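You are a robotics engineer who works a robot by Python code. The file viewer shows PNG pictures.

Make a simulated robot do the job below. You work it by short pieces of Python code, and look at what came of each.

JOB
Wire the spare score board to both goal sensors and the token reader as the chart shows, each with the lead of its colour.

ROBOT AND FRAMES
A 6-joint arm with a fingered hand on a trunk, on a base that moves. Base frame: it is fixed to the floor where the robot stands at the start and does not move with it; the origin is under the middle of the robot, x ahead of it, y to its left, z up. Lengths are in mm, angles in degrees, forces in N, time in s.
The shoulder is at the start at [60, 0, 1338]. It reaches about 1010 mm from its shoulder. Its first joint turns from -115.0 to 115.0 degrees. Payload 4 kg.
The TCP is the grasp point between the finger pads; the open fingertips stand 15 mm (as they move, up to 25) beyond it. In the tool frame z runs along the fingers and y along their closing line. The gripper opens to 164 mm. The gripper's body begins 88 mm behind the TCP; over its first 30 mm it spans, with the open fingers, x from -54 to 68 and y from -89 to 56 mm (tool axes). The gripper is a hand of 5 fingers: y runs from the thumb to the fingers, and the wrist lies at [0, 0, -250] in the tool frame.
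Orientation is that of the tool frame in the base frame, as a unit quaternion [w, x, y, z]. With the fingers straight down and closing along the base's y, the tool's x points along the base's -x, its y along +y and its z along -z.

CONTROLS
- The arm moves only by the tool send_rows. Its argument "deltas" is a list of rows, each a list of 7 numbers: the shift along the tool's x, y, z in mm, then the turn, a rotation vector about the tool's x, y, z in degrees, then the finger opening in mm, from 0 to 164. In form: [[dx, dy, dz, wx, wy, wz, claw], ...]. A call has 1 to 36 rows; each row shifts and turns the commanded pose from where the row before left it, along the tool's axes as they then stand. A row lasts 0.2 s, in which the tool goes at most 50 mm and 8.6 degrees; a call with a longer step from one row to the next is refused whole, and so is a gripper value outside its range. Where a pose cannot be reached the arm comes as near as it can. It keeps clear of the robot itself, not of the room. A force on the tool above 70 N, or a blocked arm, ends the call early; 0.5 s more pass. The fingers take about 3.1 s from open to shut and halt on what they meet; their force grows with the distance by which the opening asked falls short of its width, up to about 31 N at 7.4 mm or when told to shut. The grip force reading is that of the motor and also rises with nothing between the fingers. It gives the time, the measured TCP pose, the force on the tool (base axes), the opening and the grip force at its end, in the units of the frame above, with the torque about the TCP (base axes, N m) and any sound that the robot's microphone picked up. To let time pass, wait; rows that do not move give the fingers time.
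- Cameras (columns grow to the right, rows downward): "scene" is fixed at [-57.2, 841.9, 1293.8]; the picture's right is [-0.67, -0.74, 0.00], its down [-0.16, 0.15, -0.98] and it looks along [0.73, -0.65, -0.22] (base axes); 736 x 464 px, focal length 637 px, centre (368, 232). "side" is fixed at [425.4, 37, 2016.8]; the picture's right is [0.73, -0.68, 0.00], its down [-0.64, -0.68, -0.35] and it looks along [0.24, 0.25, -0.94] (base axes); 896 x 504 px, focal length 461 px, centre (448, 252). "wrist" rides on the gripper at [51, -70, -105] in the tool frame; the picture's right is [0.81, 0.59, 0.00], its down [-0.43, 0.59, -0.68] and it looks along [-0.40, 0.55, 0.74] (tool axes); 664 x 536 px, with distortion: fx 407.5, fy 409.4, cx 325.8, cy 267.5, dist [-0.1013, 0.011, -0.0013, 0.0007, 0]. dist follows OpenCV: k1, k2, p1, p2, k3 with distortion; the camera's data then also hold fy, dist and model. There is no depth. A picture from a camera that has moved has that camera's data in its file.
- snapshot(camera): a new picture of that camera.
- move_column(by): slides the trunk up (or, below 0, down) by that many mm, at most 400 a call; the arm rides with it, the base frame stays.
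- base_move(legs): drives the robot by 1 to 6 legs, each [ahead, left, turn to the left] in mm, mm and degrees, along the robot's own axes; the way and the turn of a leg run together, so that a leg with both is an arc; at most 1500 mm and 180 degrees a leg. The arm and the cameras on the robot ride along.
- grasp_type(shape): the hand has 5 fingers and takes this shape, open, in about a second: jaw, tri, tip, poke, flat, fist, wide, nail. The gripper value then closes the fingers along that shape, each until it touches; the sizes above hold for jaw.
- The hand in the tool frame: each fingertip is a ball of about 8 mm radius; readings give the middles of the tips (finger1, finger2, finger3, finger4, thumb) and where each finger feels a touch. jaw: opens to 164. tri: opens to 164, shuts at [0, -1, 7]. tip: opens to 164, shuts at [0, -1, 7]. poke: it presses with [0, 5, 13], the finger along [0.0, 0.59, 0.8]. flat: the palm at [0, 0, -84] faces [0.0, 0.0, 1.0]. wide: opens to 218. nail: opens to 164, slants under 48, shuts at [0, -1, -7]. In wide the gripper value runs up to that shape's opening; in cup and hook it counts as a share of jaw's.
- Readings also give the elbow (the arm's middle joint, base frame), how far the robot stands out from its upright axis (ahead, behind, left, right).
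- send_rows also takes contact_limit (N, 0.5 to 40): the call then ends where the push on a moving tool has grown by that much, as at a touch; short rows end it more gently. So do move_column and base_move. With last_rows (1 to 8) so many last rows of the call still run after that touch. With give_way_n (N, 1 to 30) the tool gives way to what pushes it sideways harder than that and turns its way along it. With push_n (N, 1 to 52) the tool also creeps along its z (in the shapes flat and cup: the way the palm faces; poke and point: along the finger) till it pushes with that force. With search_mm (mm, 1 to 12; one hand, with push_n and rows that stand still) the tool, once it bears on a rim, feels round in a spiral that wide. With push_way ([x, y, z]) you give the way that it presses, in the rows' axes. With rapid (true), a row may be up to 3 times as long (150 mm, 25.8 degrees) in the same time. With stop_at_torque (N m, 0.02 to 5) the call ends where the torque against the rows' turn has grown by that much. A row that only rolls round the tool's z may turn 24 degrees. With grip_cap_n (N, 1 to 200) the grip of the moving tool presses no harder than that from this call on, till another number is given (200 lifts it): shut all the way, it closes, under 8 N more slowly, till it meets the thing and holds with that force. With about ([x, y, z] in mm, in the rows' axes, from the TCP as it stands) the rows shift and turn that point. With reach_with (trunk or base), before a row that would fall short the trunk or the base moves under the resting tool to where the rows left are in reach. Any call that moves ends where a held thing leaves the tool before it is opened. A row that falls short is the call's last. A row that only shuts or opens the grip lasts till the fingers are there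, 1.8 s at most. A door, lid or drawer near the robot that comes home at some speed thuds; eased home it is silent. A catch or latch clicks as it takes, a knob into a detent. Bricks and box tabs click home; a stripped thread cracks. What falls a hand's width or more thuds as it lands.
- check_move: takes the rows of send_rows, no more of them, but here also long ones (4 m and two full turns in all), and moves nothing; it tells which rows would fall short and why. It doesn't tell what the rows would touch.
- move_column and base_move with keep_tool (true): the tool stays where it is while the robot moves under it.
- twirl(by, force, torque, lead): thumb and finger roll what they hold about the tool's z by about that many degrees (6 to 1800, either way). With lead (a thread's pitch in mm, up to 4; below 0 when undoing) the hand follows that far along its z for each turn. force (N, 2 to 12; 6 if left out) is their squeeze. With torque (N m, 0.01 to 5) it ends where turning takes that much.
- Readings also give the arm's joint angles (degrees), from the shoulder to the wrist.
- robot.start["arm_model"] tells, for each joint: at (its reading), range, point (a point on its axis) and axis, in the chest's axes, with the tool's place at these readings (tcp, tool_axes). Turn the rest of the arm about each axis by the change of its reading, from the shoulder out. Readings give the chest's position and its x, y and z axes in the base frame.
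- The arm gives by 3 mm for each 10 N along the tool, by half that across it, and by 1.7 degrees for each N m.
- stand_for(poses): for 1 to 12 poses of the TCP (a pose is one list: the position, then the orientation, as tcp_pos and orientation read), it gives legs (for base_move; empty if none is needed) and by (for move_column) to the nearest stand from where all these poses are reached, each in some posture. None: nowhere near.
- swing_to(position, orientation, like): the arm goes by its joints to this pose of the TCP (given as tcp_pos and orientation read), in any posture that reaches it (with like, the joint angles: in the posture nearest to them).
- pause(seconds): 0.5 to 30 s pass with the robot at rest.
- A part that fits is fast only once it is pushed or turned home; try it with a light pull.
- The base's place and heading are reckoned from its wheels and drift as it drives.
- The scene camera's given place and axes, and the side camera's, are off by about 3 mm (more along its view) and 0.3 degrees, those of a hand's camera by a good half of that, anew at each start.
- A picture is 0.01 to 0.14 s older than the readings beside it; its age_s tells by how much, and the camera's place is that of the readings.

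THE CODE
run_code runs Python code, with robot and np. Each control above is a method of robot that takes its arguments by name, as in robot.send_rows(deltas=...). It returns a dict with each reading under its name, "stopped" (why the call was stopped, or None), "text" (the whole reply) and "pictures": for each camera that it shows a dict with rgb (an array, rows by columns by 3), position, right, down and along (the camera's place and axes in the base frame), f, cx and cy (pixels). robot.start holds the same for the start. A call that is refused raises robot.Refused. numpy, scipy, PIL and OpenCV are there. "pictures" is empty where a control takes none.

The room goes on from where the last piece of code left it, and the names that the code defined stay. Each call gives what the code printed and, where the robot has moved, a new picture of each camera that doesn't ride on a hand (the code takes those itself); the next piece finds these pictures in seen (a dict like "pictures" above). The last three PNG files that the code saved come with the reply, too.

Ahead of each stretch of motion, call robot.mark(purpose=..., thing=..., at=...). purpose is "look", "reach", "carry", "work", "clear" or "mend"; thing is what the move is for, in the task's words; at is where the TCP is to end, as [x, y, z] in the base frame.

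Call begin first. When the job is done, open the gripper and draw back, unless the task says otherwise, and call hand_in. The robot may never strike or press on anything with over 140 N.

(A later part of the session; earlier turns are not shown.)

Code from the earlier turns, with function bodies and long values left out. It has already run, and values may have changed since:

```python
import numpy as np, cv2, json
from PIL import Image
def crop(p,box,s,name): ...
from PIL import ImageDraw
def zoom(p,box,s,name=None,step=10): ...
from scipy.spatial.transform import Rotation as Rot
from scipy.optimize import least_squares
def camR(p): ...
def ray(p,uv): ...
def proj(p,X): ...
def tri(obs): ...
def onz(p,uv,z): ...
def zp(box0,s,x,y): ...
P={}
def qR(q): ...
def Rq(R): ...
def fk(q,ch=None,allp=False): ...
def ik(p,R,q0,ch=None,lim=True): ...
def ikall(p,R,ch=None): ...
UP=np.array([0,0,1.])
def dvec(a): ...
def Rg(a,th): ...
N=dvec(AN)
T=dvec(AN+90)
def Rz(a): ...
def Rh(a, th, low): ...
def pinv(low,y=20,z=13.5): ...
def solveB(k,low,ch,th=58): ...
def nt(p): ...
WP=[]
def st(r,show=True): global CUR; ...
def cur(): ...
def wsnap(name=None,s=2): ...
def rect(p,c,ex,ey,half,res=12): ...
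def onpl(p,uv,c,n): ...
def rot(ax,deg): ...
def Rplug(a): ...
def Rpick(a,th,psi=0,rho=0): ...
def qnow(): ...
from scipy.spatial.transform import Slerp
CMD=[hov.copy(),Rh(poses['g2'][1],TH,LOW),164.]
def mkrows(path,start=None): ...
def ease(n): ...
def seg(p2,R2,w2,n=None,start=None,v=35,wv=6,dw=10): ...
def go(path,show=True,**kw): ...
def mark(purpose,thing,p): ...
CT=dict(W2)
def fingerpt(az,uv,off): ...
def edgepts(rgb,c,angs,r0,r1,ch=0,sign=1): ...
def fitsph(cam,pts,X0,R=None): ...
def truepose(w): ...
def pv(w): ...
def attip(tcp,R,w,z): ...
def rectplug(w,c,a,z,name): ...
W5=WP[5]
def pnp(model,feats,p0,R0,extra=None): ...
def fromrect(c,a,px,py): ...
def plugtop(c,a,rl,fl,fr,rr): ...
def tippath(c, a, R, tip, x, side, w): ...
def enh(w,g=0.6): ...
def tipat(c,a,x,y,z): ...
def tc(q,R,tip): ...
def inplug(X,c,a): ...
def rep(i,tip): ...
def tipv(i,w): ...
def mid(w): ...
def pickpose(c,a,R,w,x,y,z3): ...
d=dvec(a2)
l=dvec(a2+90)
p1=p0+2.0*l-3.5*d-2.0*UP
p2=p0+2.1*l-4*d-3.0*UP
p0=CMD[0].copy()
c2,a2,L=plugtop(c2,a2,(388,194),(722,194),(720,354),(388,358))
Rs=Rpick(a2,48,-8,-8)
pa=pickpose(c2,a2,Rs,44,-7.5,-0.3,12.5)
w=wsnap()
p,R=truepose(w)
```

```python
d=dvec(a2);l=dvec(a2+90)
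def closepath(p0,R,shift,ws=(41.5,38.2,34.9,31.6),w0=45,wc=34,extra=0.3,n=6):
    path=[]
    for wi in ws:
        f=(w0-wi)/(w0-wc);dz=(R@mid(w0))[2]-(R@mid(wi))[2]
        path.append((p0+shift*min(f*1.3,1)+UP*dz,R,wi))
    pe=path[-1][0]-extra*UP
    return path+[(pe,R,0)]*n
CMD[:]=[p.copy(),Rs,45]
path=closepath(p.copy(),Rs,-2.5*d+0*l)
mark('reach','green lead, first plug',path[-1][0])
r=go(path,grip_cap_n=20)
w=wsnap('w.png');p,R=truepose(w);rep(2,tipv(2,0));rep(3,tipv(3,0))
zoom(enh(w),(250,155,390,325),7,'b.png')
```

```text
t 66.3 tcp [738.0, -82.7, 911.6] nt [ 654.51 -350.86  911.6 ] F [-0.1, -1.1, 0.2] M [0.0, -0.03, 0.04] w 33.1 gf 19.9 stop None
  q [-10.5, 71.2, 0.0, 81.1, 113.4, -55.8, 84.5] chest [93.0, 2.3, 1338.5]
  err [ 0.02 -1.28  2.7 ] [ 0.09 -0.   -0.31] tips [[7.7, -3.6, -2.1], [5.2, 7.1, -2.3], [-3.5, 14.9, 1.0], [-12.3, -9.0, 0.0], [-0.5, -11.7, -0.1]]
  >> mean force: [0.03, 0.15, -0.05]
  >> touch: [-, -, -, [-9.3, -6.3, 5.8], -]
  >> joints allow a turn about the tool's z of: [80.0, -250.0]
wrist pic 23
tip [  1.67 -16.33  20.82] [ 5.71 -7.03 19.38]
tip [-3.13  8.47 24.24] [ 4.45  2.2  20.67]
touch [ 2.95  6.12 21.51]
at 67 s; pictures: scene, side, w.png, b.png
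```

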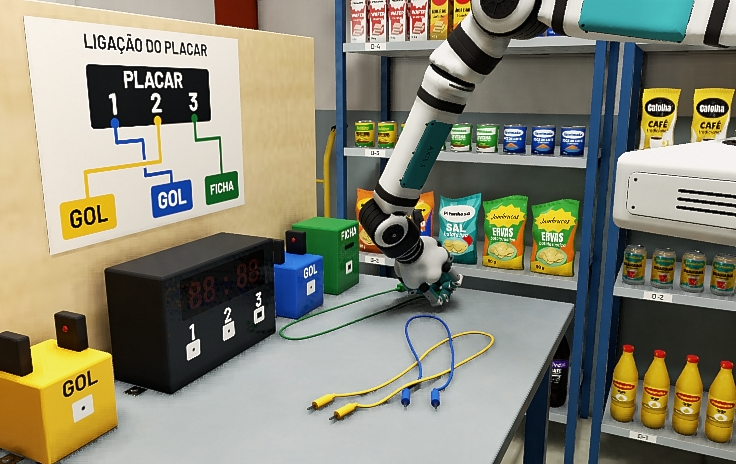

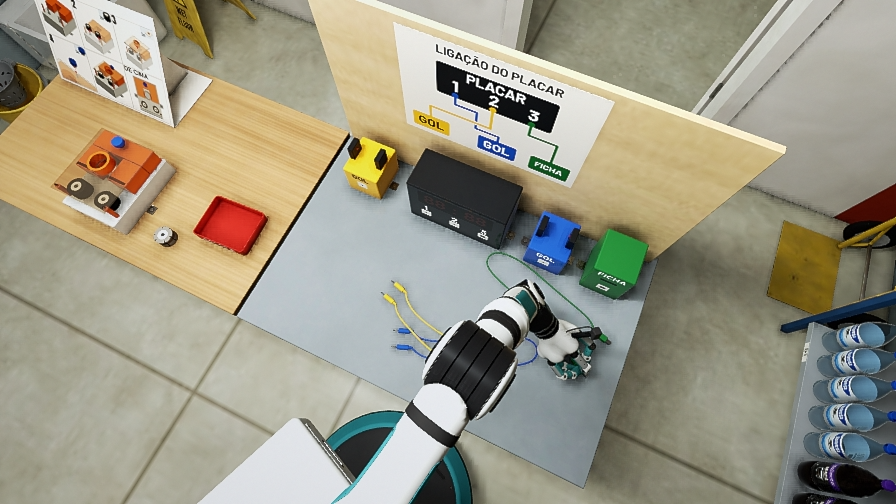

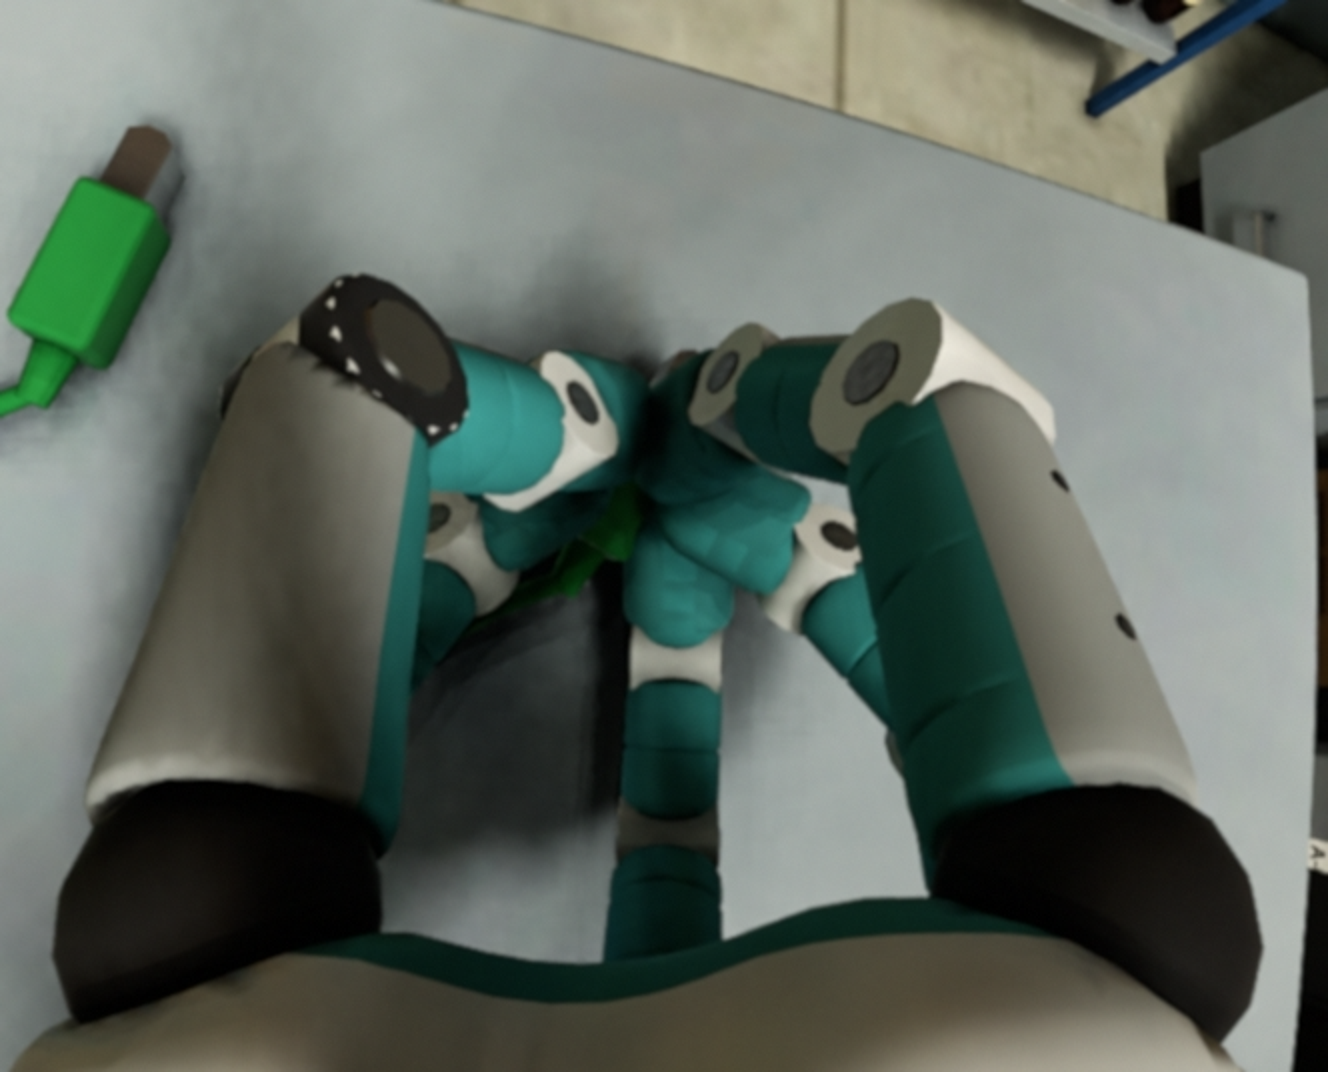

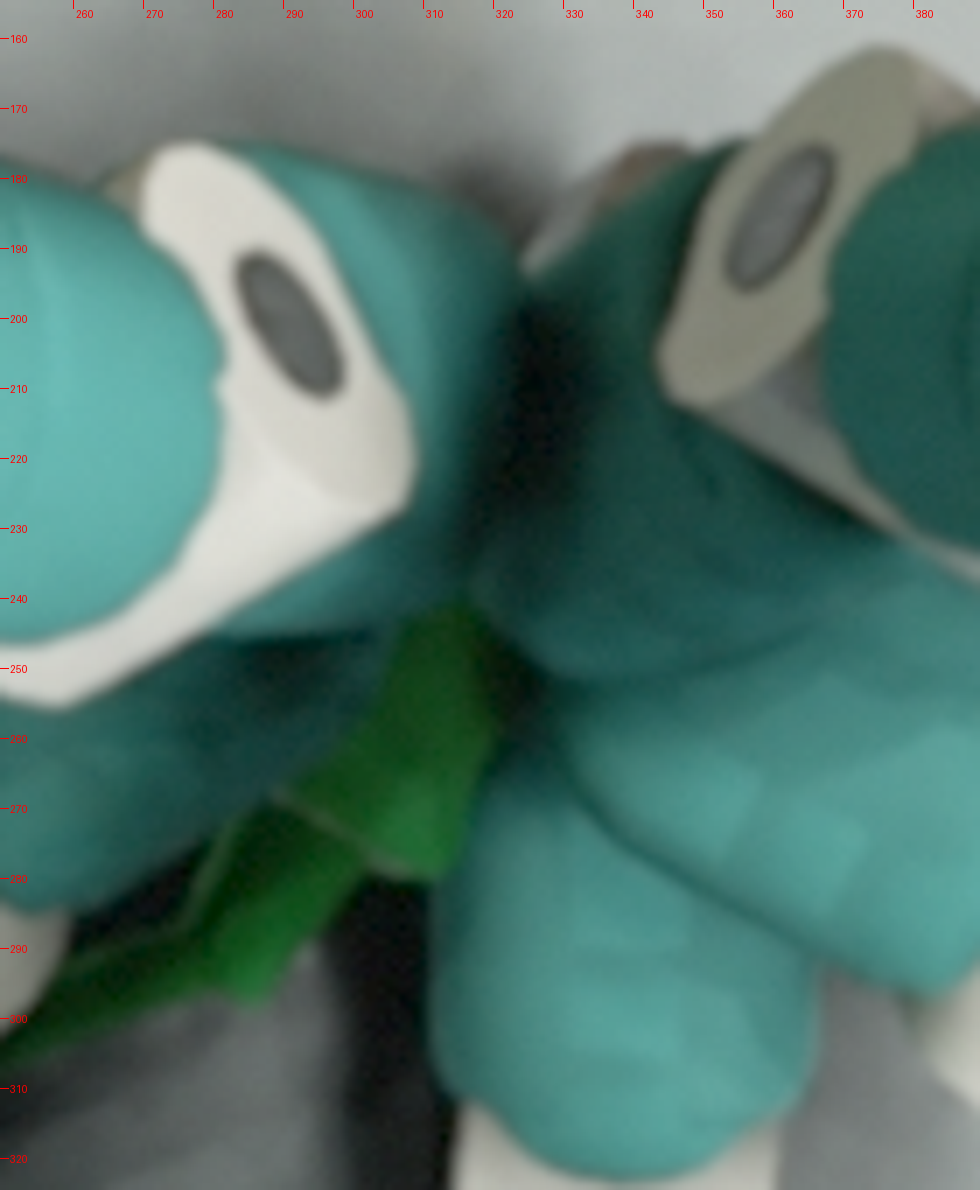

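```python
zoom(enh(WP[23],0.8),(0,55,100,215),7,'a.png')
zoom(enh(WP[23],0.5),(300,160,370,210),16,'b.png')
zoom(enh(seen['scene']),(405,270,480,320),16,'c.png')
```

```text
at 67 s; pictures: a.png, b.png, c.png
```

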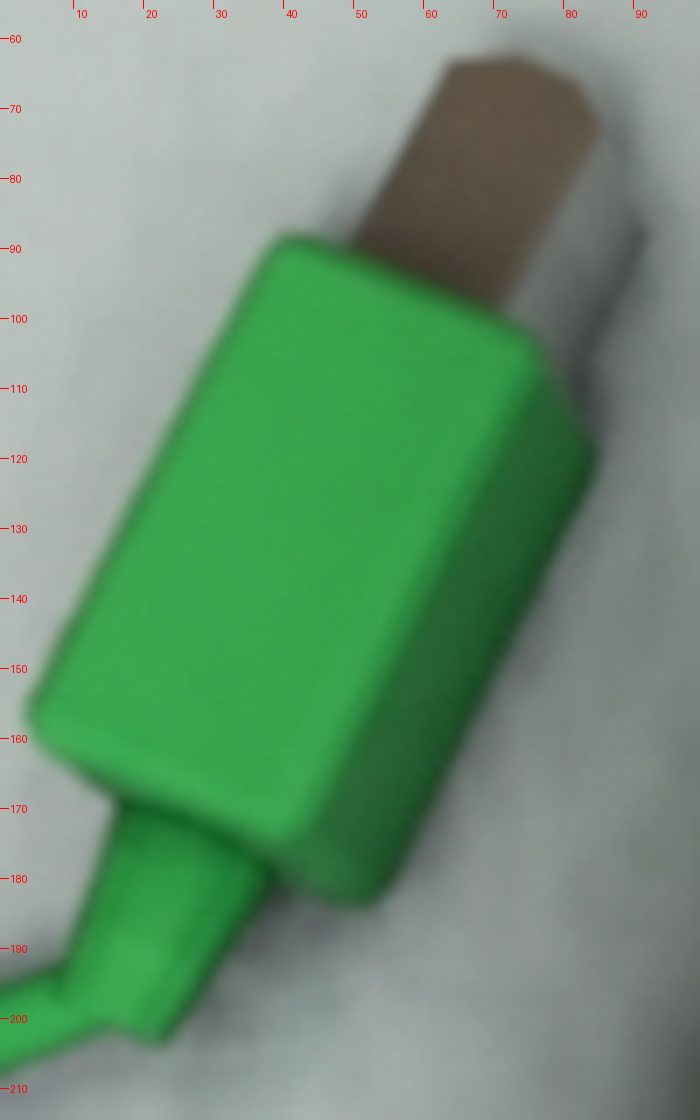

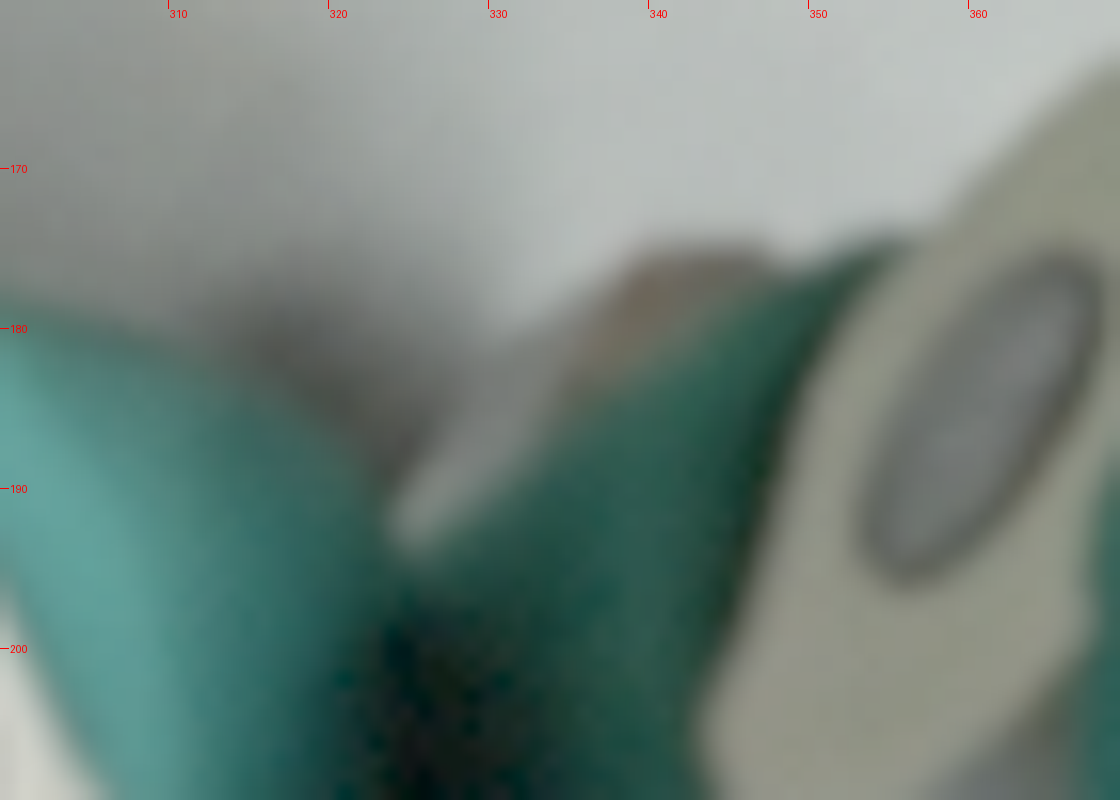

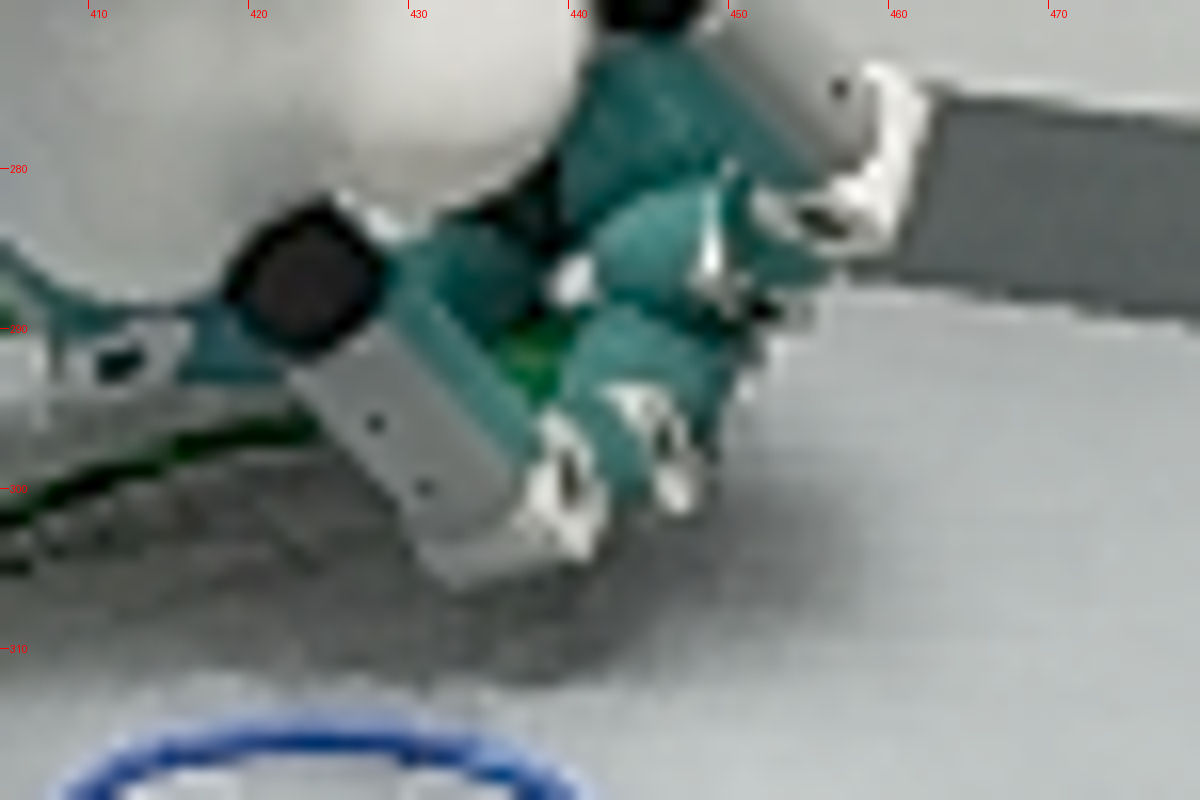

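```python
def gmodel(q):
    wy,hz,ny,nz,nl,ch,ty,rl=q
    return {'ftl':(14,wy,hz),'ftr':(14,-wy,hz),'rtl':(-14,wy,hz),'rtr':(-14,-wy,hz),'fbr':(14,-wy,-hz),'rbr':(-14,-wy,-hz),'fbl':(14,wy,-hz),'rbl':(-14,wy,-hz),
      'ntl':(14+nl-ch,ny,nz),'ntr':(14+nl-ch,-ny,nz),'nbl':(14+nl-ch,ny,-nz),'nbr':(14+nl-ch,-ny,-nz),'ttl':(14+nl,ty,nz),'ttr':(14+nl,-ty,nz),'tbl':(14+nl,ty,-nz),'tbr':(14+nl,-ty,-nz),'rel':(-14-rl,0,0),
      '0tl':(14,ny,nz),'0tr':(14,-ny,nz),'0bl':(14,ny,-nz),'0br':(14,-ny,-nz)}
views=[(WP[23],{k:zp((0,55),7,*v) for k,v in {'ntl':(448,60),'ttl':(522,55),'ttr':(577,82),'ntr':(601,125),'nbr':(648,233),'ftl':(280,225),'ftr':(552,335),'rtr':(290,855),'rtl':(18,720),'fbr':(603,455),'rbr':(368,915),'rel':(108,1012)}.items()},[838,-72,887,-84]),
 (WP[4],{k:zp((220,170),7,*v) for k,v in {'ntl':(582,112),'ttl':(622,95),'ttr':(672,122),'ntr':(700,165),'nbl':(487,152),'ftl':(494,275),'ftr':(706,362),'rtl':(371,783),'rtr':(590,843),'fbl':(388,325),'rbl':(272,778),'rel':(392,985)}.items()},[796,-78,887,-84])]
def f(x):
    M=gmodel(x[:8]);out=[]
    for j,(w_,ft,_) in enumerate(views):
        c=x[8+4*j:11+4*j];Rp=Rplug(x[11+4*j])
        out+=[proj(w_,c+Rp@np.array(M[k]))-np.array(uv) for k,uv in ft.items()]
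    return np.concatenate(out)
s=least_squares(f,np.r_[6.5,7.3,3.85,5.85,13,1.7,2,10,views[0][2],views[1][2]]);print(s.x,np.std(s.fun))
GM={k:np.array(v,float) for k,v in gmodel(s.x[:8]).items()};g1c=s.x[8:11].copy();g1a=s.x[11]
GE=[('ftl','ftr'),('ftr','rtr'),('rtr','rtl'),('rtl','ftl'),('fbl','fbr'),('fbr','rbr'),('rbr','rbl'),('rbl','fbl'),('ftl','fbl'),('ftr','fbr'),('rtl','rbl'),('rtr','rbr'),('0tl','ntl'),('ntl','ttl'),('ttl','ttr'),('ttr','ntr'),('ntr','0tr'),('0bl','nbl'),('nbl','tbl'),('tbl','tbr'),('tbr','nbr'),('nbr','0br'),('ntl','nbl'),('ntr','nbr'),('rel','rel')]
def overlay(w_,cam,c,Rp,box,sc,name,M=None,Ed=None,g=0.6,extra=None):
    M=GM if M is None else M;Ed=GE if Ed is None else Ed
    im=zoom(enh(w_,g),box,sc);dr=ImageDraw.Draw(im)
    tf=lambda X:tuple((proj(cam,X)-np.array(box[:2])+.5)*sc)
    for a,b in Ed:
        A,B=tf(c+Rp@M[a]),tf(c+Rp@M[b]);dr.line([A,B],fill=(255,0,0))
        if a==b: dr.ellipse([A[0]-3,A[1]-3,A[0]+3,A[1]+3],fill=(255,0,0))
    for a,b in (extra or []): dr.line([tf(a),tf(b)],fill=(255,255,0))
    if name: im.save(name)
    return im
W23=WP[23];p,R=truepose(W23)
ft={'rtr':zp((250,155),7,452,890),'rtl':zp((250,155),7,262,785),'rel':zp((250,155),7,238,985),'ntl':zp((300,160),16,642,250),'ttl':zp((300,160),16,762,247),'nbl':zp((300,160),16,490,352)}
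for drop in([],['rtl'],['rtl','nbl']):
    pp,RR,res,sd=pnp(GM,{k:v for k,v in ft.items() if k not in drop},R.T@(c2+10*UP-p),R.T@Rplug(a2))
    print(pp,res,sd,'\n rot',np.degrees(Rot.from_matrix(Rplug(a2).T@R@RR).as_rotvec()),'centre',inplug(p+R@pp,c2,a2),'tips',((W23['tips']-pp)@RR)[2:4].round(1).tolist())
    if not drop: overlay(W23,CT,pp,RR,(260,160,370,315),7,'a.png')
```

```text
[  6.83   6.88   3.99   5.83  13.34   1.73   1.57   9.97 838.89 -76.4  880.54 -85.06 794.26 -78.59 884.   -84.11] 0.6215406058715064
[-11.74   7.54  18.8 ] [ 2.    0.65 -2.02 -1.4   0.38  0.13  0.21  1.1  -0.06  0.8  -0.49 -1.3 ] [0.28 0.35 0.57 0.8  0.76 0.82] 
 rot [ 3.75 -6.91  5.35] centre [ 9.81 -3.46  6.43] tips [[-7.4, -11.1, 16.1], [-9.5, 14.2, 18.3]]
[-11.24   6.79  17.82] [ 0.83 -0.13 -0.71  0.03 -0.23  0.29 -0.36  0.08  0.48 -0.28] [0.31 0.39 0.62 0.95 0.9  0.89] 
 rot [-0.47 -5.58  4.1 ] centre [ 9.48 -3.12  7.68] tips [[-7.4, -12.8, 13.8], [-10.1, 12.3, 17.8]]
[-11.05   7.23  17.92] [ 0.02 -0.01 -0.03 -0.   -0.06  0.19  0.06 -0.18] [0.35 0.39 0.66 2.66 1.55 1.96] 
 rot [-5.76 -8.15  3.7 ] centre [ 9.65 -3.57  7.58] tips [[-7.0, -13.6, 13.0], [-9.5, 10.9, 19.4]]
at 67 s; pictures: a.png
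```

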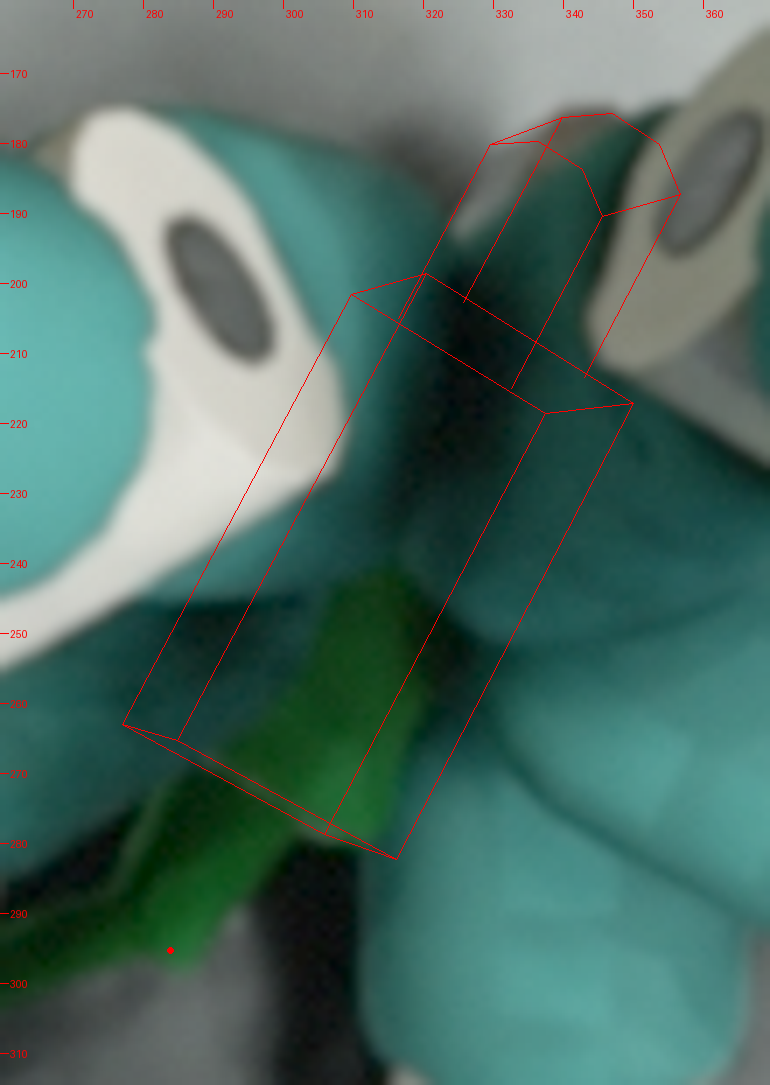

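```python
def gm2(q):
    M=gmodel(q[:8]);hl=q[8]
    return {k:np.array([v[0]+np.sign(v[0])*(hl-14),v[1],v[2]],float) for k,v in M.items()}
def f(x):
    M=gm2(x[:9]);out=[]
    for j,(w_,ft,_) in enumerate(views):
        c=np.r_[x[9+3*j:11+3*j],(879.0,880.0)[j]+x[1]];Rp=Rplug(x[11+3*j])
        out+=[proj(w_,c+Rp@M[k])-np.array(uv) for k,uv in ft.items()]
    return np.concatenate(out)
s=least_squares(f,np.r_[6.5,7.3,3.85,5.85,13,1.7,2,10,14,838,-72,-84,796,-78,-84]);print(s.x,np.std(s.fun))
GM=gm2(s.x[:9]);g1c=np.r_[s.x[9:11],886.5];g1a=s.x[11]
ft={'rtr':zp((250,155),7,452,890),'rel':zp((250,155),7,238,985),'ntl':zp((300,160),16,642,250),'ttl':zp((300,160),16,762,247),'nbl':zp((300,160),16,490,352)}
pp,RR,res,sd=pnp(GM,ft,R.T@(c2+10*UP-p),R.T@Rplug(a2))
print(pp,res,sd,'\n rot',np.degrees(Rot.from_matrix(Rplug(a2).T@R@RR).as_rotvec()),'centre',inplug(p+R@pp,c2,a2),'tips',((W23['tips']-pp)@RR).round(1).tolist(),(np.array([-9.3,-6.3,5.8])-pp)@RR)
overlay(W23,CT,pp,RR,(260,160,370,315),7,'a.png')
f5b={k:zp((250,155),7,*v) for k,v in {'rtl':(285,788),'rtr':(520,885),'rel':(318,1034),'ntl':(565,103),'ttl':(617,86),'ttr':(668,110),'nbl':(490,157)}.items()}
p5,R5=truepose(W5);pp5,RR5,res,sd=pnp(GM,f5b,pp,RR);print(pp5,res,np.degrees(Rot.from_matrix(Rplug(-84.35).T@R5@RR5).as_rotvec()),((W5['tips']-pp5)@RR5).round(1).tolist())
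```

```text
[  6.64   6.7    3.88   5.67  12.98   1.68   1.53   9.71  13.63 836.61 -75.43 -85.04 795.29 -77.93 -84.08] 0.6847507991475178
[-9.58  4.73 14.54] [ 0.82 -0.14 -0.71  0.03 -0.23  0.3  -0.36  0.08  0.48 -0.28] [0.3  0.38 0.6  0.95 0.9  0.89] 
 rot [-0.45 -5.57  4.11] centre [ 8.34 -2.37 11.66] tips [[2.4, -1.2, 25.3], [-1.4, -10.1, 20.1], [-6.7, -13.6, 9.7], [-9.4, 11.5, 13.7], [-0.6, 9.6, 21.8]] [-3.79  8.74 10.37]
[-6.66  1.85  9.91] [-0.33  0.74  1.55 -0.12 -1.06 -0.78 -0.1  -0.64 -0.32  0.27 -0.12  0.29  0.38  0.22] [-9.37 -3.08 -3.41] [[0.7, -2.9, 19.1], [-3.7, -10.2, 14.1], [-9.5, -11.3, 5.0], [-6.3, 12.6, 6.2], [0.5, 9.7, 14.7]]
at 67 s; pictures: a.png
```

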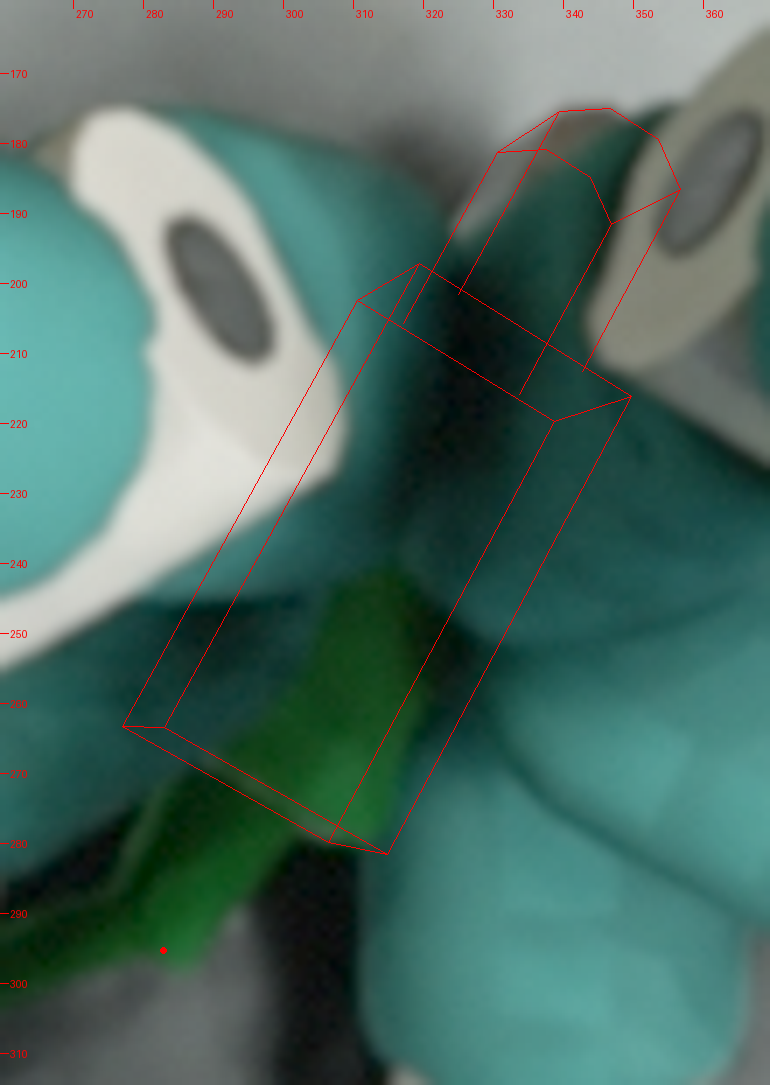

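```python
mark('carry','green lead, first plug',CMD[0]+25*UP)
r=go(seg(CMD[0]+25*UP,CMD[1],0,n=4))
w=wsnap('w.png')
a=zoom(enh(W23),(260,160,370,315),6.5);b=zoom(enh(w),(260,160,370,315),6.5)
Image.fromarray(np.hstack([np.array(a),np.array(b)])).save('a.png')
```

```text
t 67.7 tcp [739.2, -81.7, 935.0] nt [ 656.   -350.37  935.  ] F [-0.8, -0.4, -0.5] M [0.03, 0.0, -0.01] w 33.1 gf 20.0 stop None
  q [-10.5, 67.8, 0.0, 83.5, 114.0, -56.2, 83.5] chest [92.9, 2.3, 1338.5]
  err [ 1.22 -0.28  1.1 ] [ 0.09 -0.   -0.31] tips [[7.7, -3.6, -2.1], [5.2, 7.1, -2.3], [-3.5, 14.9, 1.0], [-12.3, -9.0, 0.0], [-0.5, -11.7, -0.1]]
  >> touch: [-, -, -, [-8.6, -6.1, 6.0], -]
  >> joints allow a turn about the tool's z of: [90.0, -250.0]
wrist pic 24
at 68 s; pictures: scene, side, w.png, a.png
```

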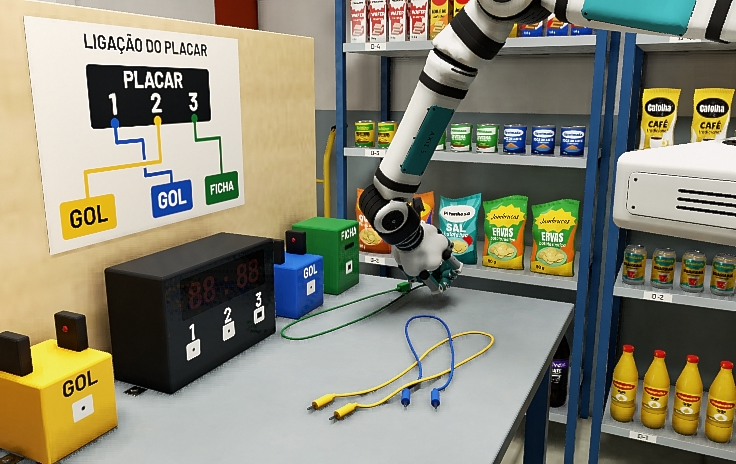

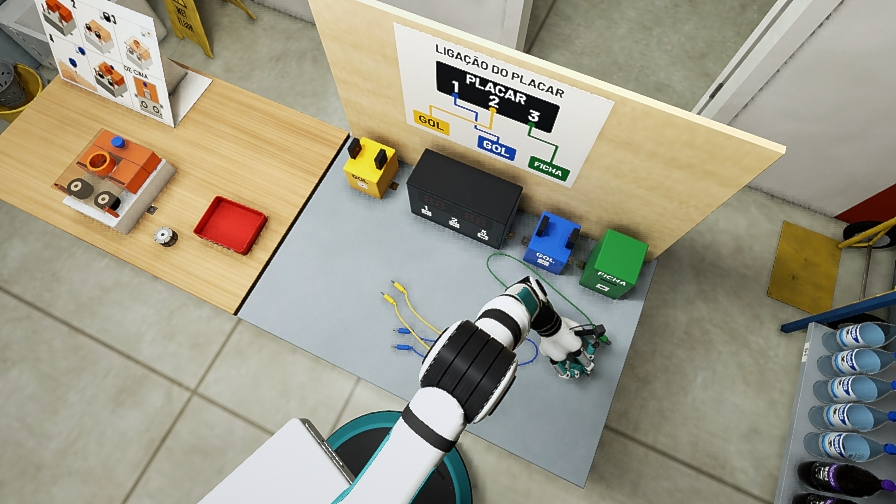

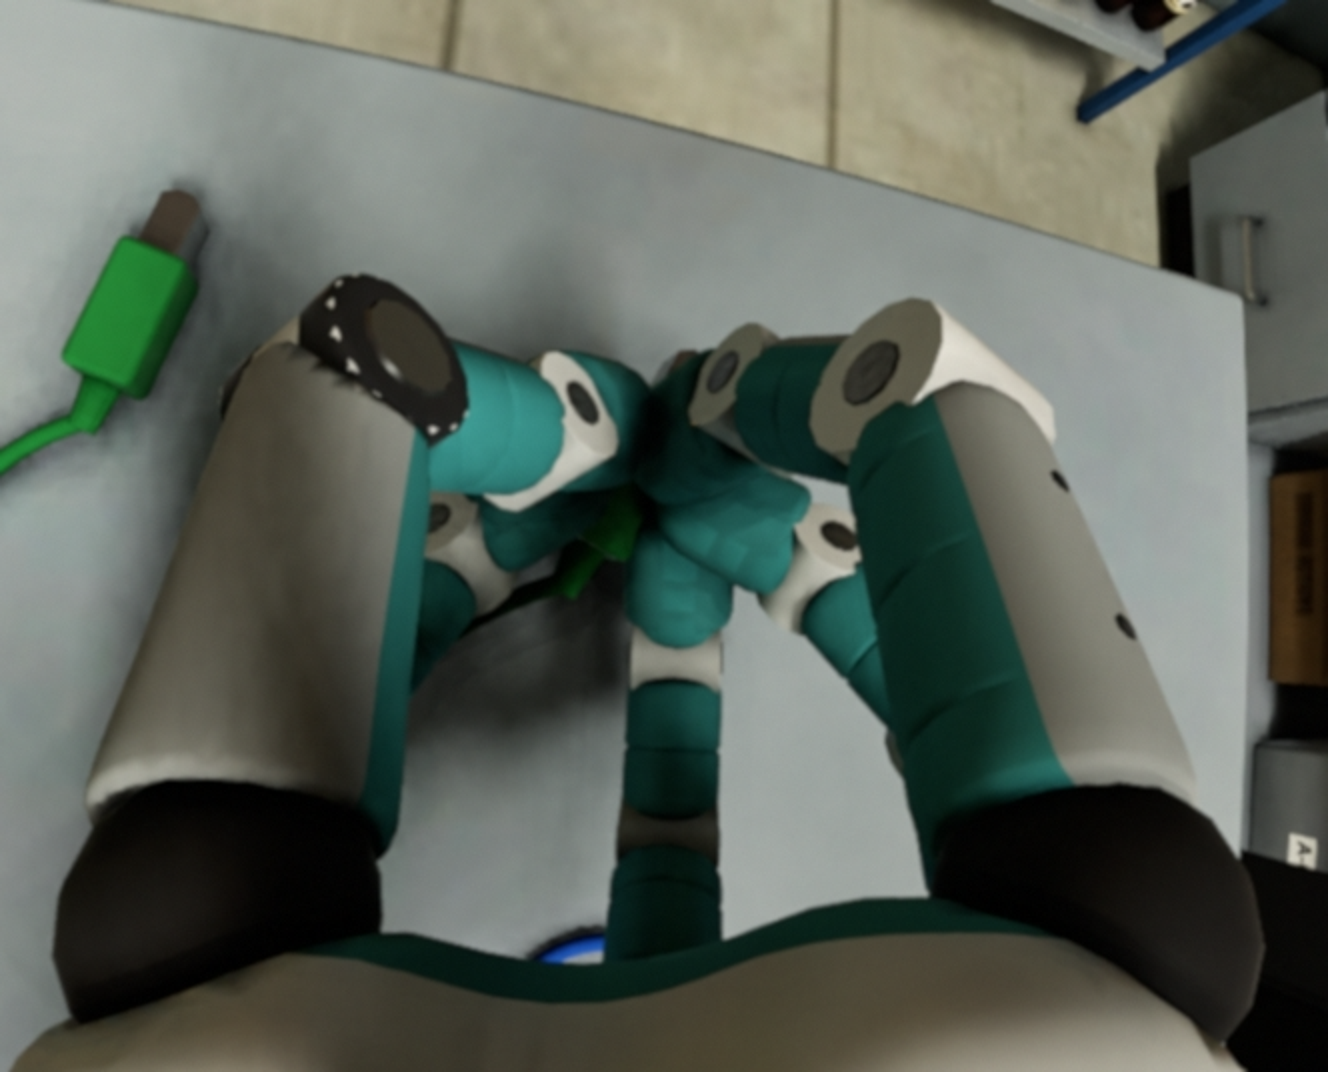

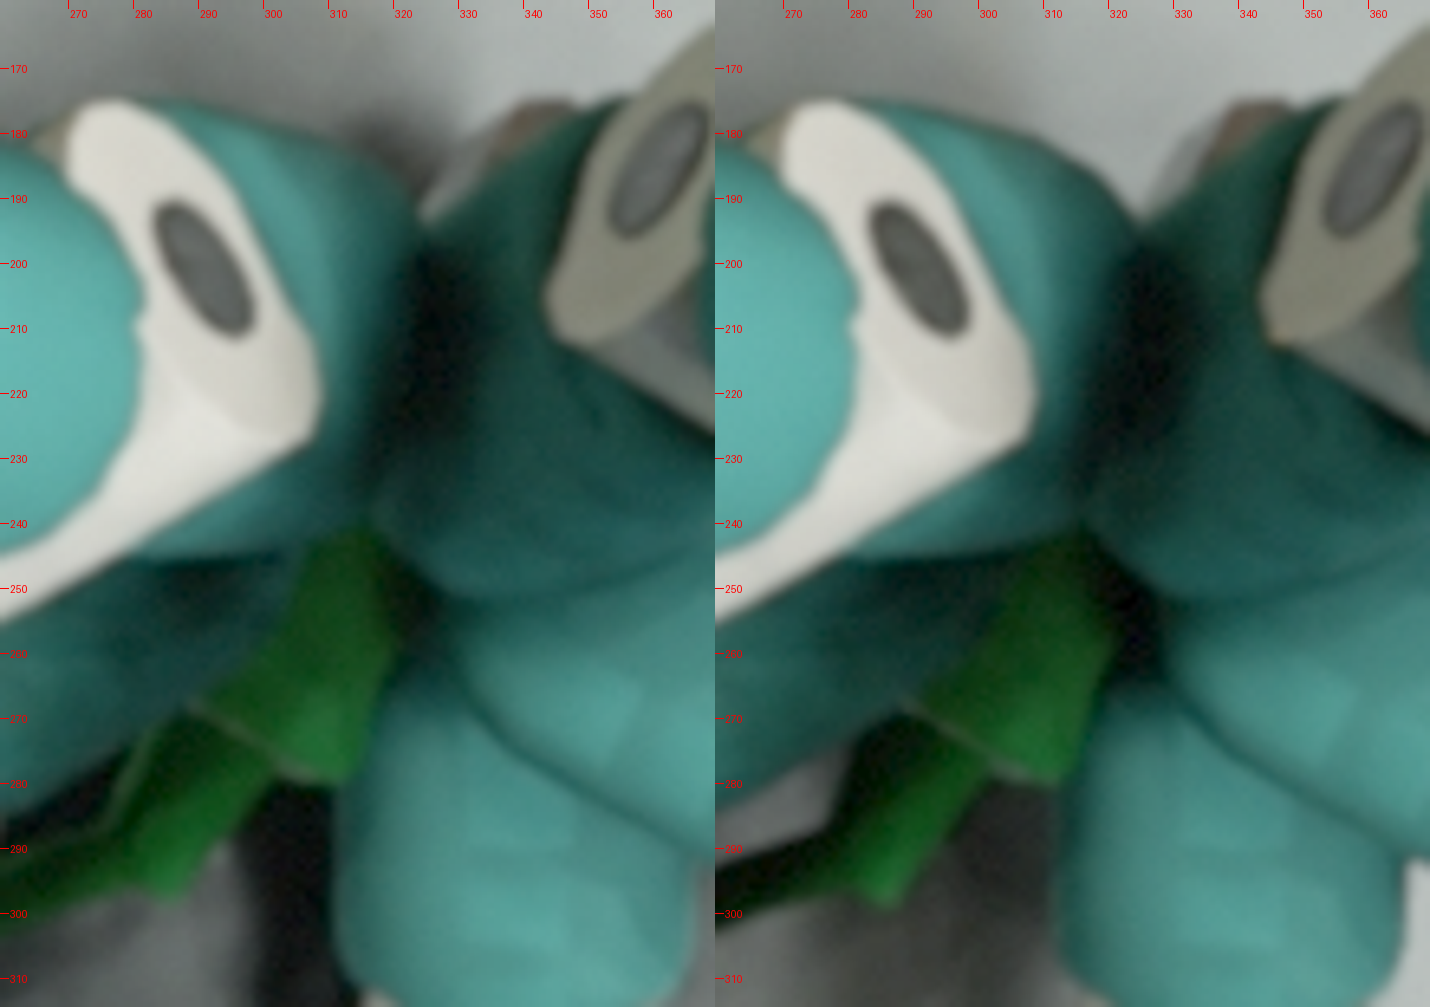

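```python
ZT=879.3
BOX={'score':(858,965,-62,198,168),'blue':(858,950,-226,-128,96),'bposts':(882,925,-218,-132,147),'green':(858,965,-381,-285,140),'yellow':(858,950,290,388,96),'yposts':(882,925,296,382,147),'panel':(985,1010,-460,460,700)}
def handsph(tips=None,sq=True):
    S=[]
    tips=np.array(CUR['fingertips']) if tips is None else tips
    for i,az in enumerate([-18,54,126,198,-90]):
        e=dvec(az);t=tips[i];rr=np.hypot(t[0],t[1])
        S.append(('tip%d'%i,t,9))
        dj=t+e*(20 if t[2]<3 else 17)-UP*(9 if t[2]<3 else 15);S.append(('dj%d'%i,dj,10))
        S.append(('mj%d'%i,e*(46+0.42*rr if t[2]>=3 else 46+0.5*rr)-39*UP,11))
        S.append(('base%d'%i,e*46-86*UP,11))
    for az in range(0,360,36):S.append(('body',dvec(az)*41-103*UP,15))
    S+=[('cam',np.array([56,-77,-113.]),21),('neck',np.array([0,0,-170.]),42),('wrist',np.array([0,0,-250.]),57)]
    return S
def clear(p,R,S=None,k=3):
    S=handsph() if S is None else S;out=[]
    for nm,c,rad in S:
        x=nt(p+R@c);h=x[2]-ZT
        out.append((round(h-rad,1),nm,'table'))
        for b,(n0,n1,t0,t1,hh) in BOX.items():
            dd=np.linalg.norm([max(n0-x[0],0,x[0]-n1),max(t0-x[1],0,x[1]-t1),max(h-hh,0)]);out.append((round(dd-rad,1),nm,b))
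    return [(float(a),b,c) for a,b,c in sorted(out)[:k]]
GP,GR=pp.copy(),RR.copy()
TIPX=GM['ttl'][0]
Rpi=np.c_[N,-UP,T]
def tool_for(tip,Rp,gp=None,gr=None,tx=None):
    gp=GP if gp is None else gp;gr=GR if gr is None else gr;tx=TIPX if tx is None else tx
    R=Rp@gr.T;return tip-R@(gp+gr@[tx,0,0]),R
for dn in(0,6,12):
    pi_,Ri=tool_for(P['s3']+dn*N,Rpi);print(dn,clear(pi_,Ri,k=6))
pi_,Ri=tool_for(P['s3'],rot(T,3)@rot(N,3)@Rpi);print('allow',clear(pi_,Ri,k=4))
def carry(p2,R2,w,n,lift=0,bow=np.zeros(3),rs=1.0):
    p1,R1=CMD[0],CMD[1];sl=Slerp([0,1],Rot.from_matrix([R1,R2]));out=[]
    for s in ease(n):
        s=min(s,1);out.append((p1+(p2-p1)*s+(lift*UP+bow)*np.sin(np.pi*s),sl(s**rs).as_matrix(),w))
    return out
def checkpath(path,step=2,S=None):
    q=qnow();ch=np.array(CUR['chest position']);rows=mkrows(path)
    print('max step',max(np.linalg.norm(r[:3]) for r in rows).round(1),max(np.linalg.norm(r[3:6]) for r in rows).round(1))
    for i,(p_,R_,w_) in enumerate(path):
        q,e=ik(p_,R_,q,ch)
        if i%step==0 or i==len(path)-1: print(i,nt(p_).round(0),q.round(0),round(e,1),clear(p_,R_,S,2))
    print(robot.check_move(deltas=rows)['text'])
pre,Rpre=tool_for(P['s3']-32*N+8*UP,Rpi)
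path=carry(pre,Rpre,0,26,lift=35,bow=-20*N)
checkpath(path)
```

```text
0 [(-3.1, 'cam', 'table'), (-1.7, 'mj4', 'table'), (5.9, 'dj0', 'score'), (8.0, 'mj0', 'score'), (10.6, 'base4', 'table'), (10.8, 'body', 'table')]
6 [(-3.1, 'cam', 'table'), (-1.7, 'mj4', 'table'), (-0.1, 'dj0', 'score'), (2.0, 'mj0', 'score'), (9.4, 'tip0', 'score'), (10.6, 'base4', 'table')]
12 [(-6.1, 'dj0', 'score'), (-4.0, 'mj0', 'score'), (-3.1, 'cam', 'table'), (-1.7, 'mj4', 'table'), (3.4, 'tip0', 'score'), (6.4, 'tip4', 'score')]
allow [(4.2, 'mj4', 'table'), (5.6, 'dj0', 'score'), (7.2, 'mj0', 'score'), (8.1, 'cam', 'table')]
max step 23.7 8.0
0 [ 656. -344.  936.] [-12.  68.  83. 113. -57.  83.] 0.0 [(30.0, 'dj2', 'table'), (33.1, 'mj2', 'table')]
2 [ 659. -331.  940.] [-14.  69.  83. 112. -60.  81.] 0.0 [(34.2, 'dj2', 'table'), (35.9, 'mj2', 'table')]
4 [ 663. -313.  946.] [-16.  70.  83. 111. -63.  78.] 0.0 [(40.1, 'mj2', 'table'), (40.2, 'dj2', 'table')]
6 [ 669. -287.  953.] [-20.  71.  83. 109. -67.  74.] 0.0 [(40.8, 'mj3', 'table'), (44.0, 'dj3', 'table')]
8 [ 678. -254.  961.] [-25.  72.  83. 106. -72.  68.] 0.0 [(40.5, 'mj3', 'table'), (47.7, 'dj3', 'table')]
10 [ 690. -215.  968.] [-30.  74.  82. 103. -77.  60.] 0.0 [(39.3, 'mj3', 'table'), (50.2, 'dj3', 'table')]
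12 [ 706. -171.  971.] [-35.  77.  81.  99. -80.  50.] 0.0 [(36.7, 'mj3', 'table'), (50.1, 'dj3', 'table')]
14 [ 725. -128.  969.] [-39.  78.  81.  94. -81.  39.] 4.8 [(32.7, 'mj3', 'table'), (46.9, 'dj3', 'table')]
16 [744. -89. 963.] [-43.  80.  80.  89. -81.  28.] 5.3 [(28.4, 'mj3', 'table'), (40.3, 'body', 'table')]
18 [762. -55. 956.] [-45.  82.  77.  85. -81.  19.] 1.3 [(24.8, 'mj3', 'table'), (30.1, 'mj4', 'table')]
20 [776. -30. 949.] [-47.  83.  76.  81. -80.  11.] 0.0 [(19.9, 'mj4', 'table'), (22.3, 'mj3', 'table')]
22 [786. -12. 944.] [-47.  84.  75.  79. -78.   6.] 0.0 [(12.9, 'mj4', 'table'), (15.7, 'cam', 'table')]
24 [794.   1. 940.] [-48.  84.  74.  78. -77.   2.] 0.0 [(8.0, 'cam', 'table'), (8.2, 'mj4', 'table')]
25 [797.   7. 938.] [-48.  84.  74.  77. -76.   1.] 0.0 [(4.9, 'cam', 'table'), (6.3, 'mj4', 'table')]
every row is in reach
fingertips at the last pose, as now bent (base frame): [[740.0, 311.0, 940.0], [739.0, 304.0, 949.0], [737.0, 293.0, 951.0], [734.0, 296.0, 927.0], [739.0, 307.0, 929.0]]
at 70 s; pictures: scene, side
```

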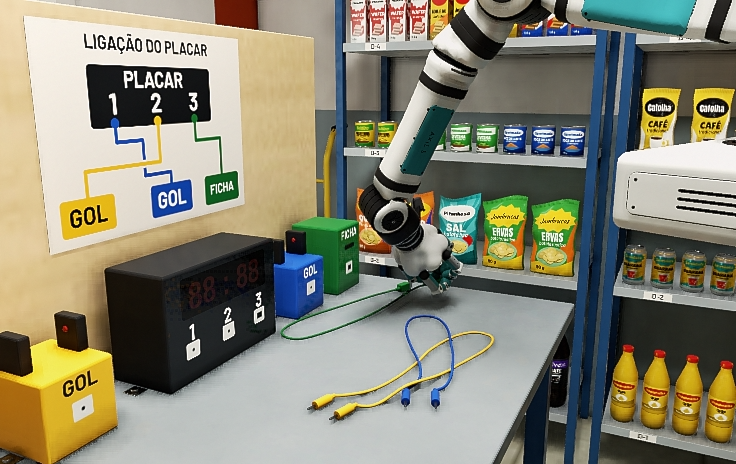

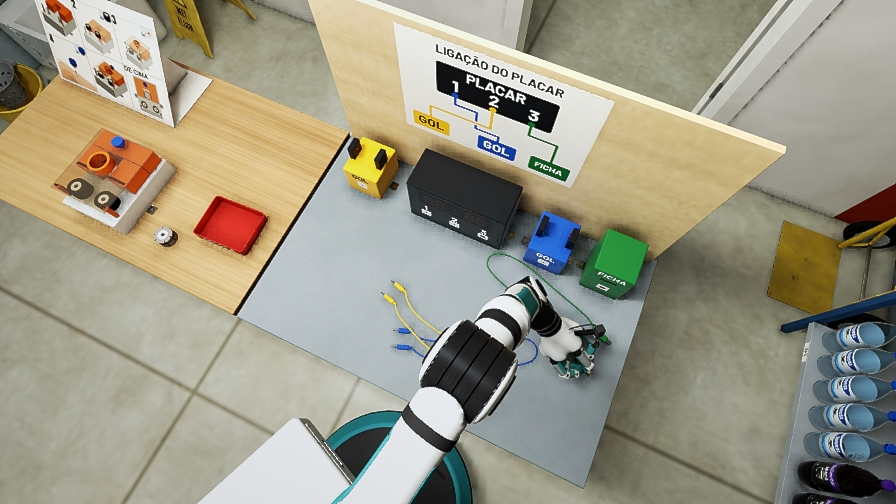

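```python
def carry(p2,R2,w,n,lift=0,bow=np.zeros(3),ps=1.0):
    p1,R1=CMD[0],CMD[1];sl=Slerp([0,1],Rot.from_matrix([R1,R2]));out=[]
    for s in ease(n):
        s=min(s,1);out.append((p1+(p2-p1)*s**ps+(lift*UP+bow)*np.sin(np.pi*s),sl(s).as_matrix(),w))
    return out
Rpa=rot(T,2)@rot(N,2)@Rpi
pre,Rpre=tool_for(P['s3']-30*N+8*UP,Rpa)
path=carry(pre,Rpre,0,26,lift=30,bow=-10*N,ps=1.45)
checkpath(path,4)
mark('carry','green lead, first plug',pre)
r=go(path)
w=wsnap('w.png')
zoom(enh(seen['side']),(440,200,540,300),10,'a.png');
```

```text
max step 26.8 8.0
0 [ 655. -349.  935.] [-11.  68.  84. 113. -57.  83.] 0.0 [(29.8, 'dj2', 'table'), (32.9, 'mj2', 'table')]
4 [ 657. -336.  944.] [-14.  69.  84. 108. -61.  78.] 0.0 [(38.5, 'dj2', 'table'), (38.5, 'mj2', 'table')]
8 [ 669. -297.  957.] [-20.  71.  86. 102. -69.  69.] 0.0 [(37.2, 'mj3', 'table'), (43.8, 'dj3', 'table')]
12 [ 698. -219.  966.] [-30.  75.  86.  94. -77.  52.] 0.0 [(33.0, 'mj3', 'table'), (45.5, 'dj3', 'table')]
16 [ 739. -123.  960.] [-39.  79.  83.  86. -79.  30.] 0.0 [(27.2, 'mj3', 'table'), (39.1, 'dj3', 'table')]
20 [775. -45. 949.] [-45.  81.  79.  80. -77.  12.] 0.0 [(21.5, 'mj4', 'table'), (24.1, 'mj3', 'table')]
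24 [795.  -1. 941.] [-47.  82.  76.  78. -74.   2.] 0.0 [(11.8, 'mj4', 'table'), (15.1, 'cam', 'table')]
25 [799.   7. 940.] [-48.  82.  76.  78. -73.  -0.] 0.0 [(10.2, 'mj4', 'table'), (12.4, 'cam', 'table')]
every row is in reach
fingertips at the last pose, as now bent (base frame): [[743.0, 312.0, 941.0], [741.0, 305.0, 950.0], [740.0, 294.0, 953.0], [735.0, 297.0, 929.0], [741.0, 308.0, 931.0]]
t 77.6 tcp [741.0, 303.6, 942.7] nt [800.76   6.7  942.7 ] F [-0.3, 0.5, 0.3] M [-0.01, 0.01, 0.04] w 33.1 gf 19.8 stop None
  q [-47.6, 81.6, 0.0, 76.0, 77.8, -73.0, -0.1] chest [92.2, 3.7, 1337.9]
  err [1.62 0.53 2.59] [ 0.03 -0.1   0.01] tips [[7.7, -3.6, -2.1], [5.2, 7.1, -2.3], [-3.5, 14.9, 1.0], [-12.3, -9.0, 0.0], [-0.5, -11.7, -0.1]]
  >> touch: [-, -, -, [-9.0, -6.2, 6.3], -]
  >> joints allow a turn about the tool's z of: [170.0, -170.0]
wrist pic 25
at 78 s; pictures: scene, side, w.png, a.png
```

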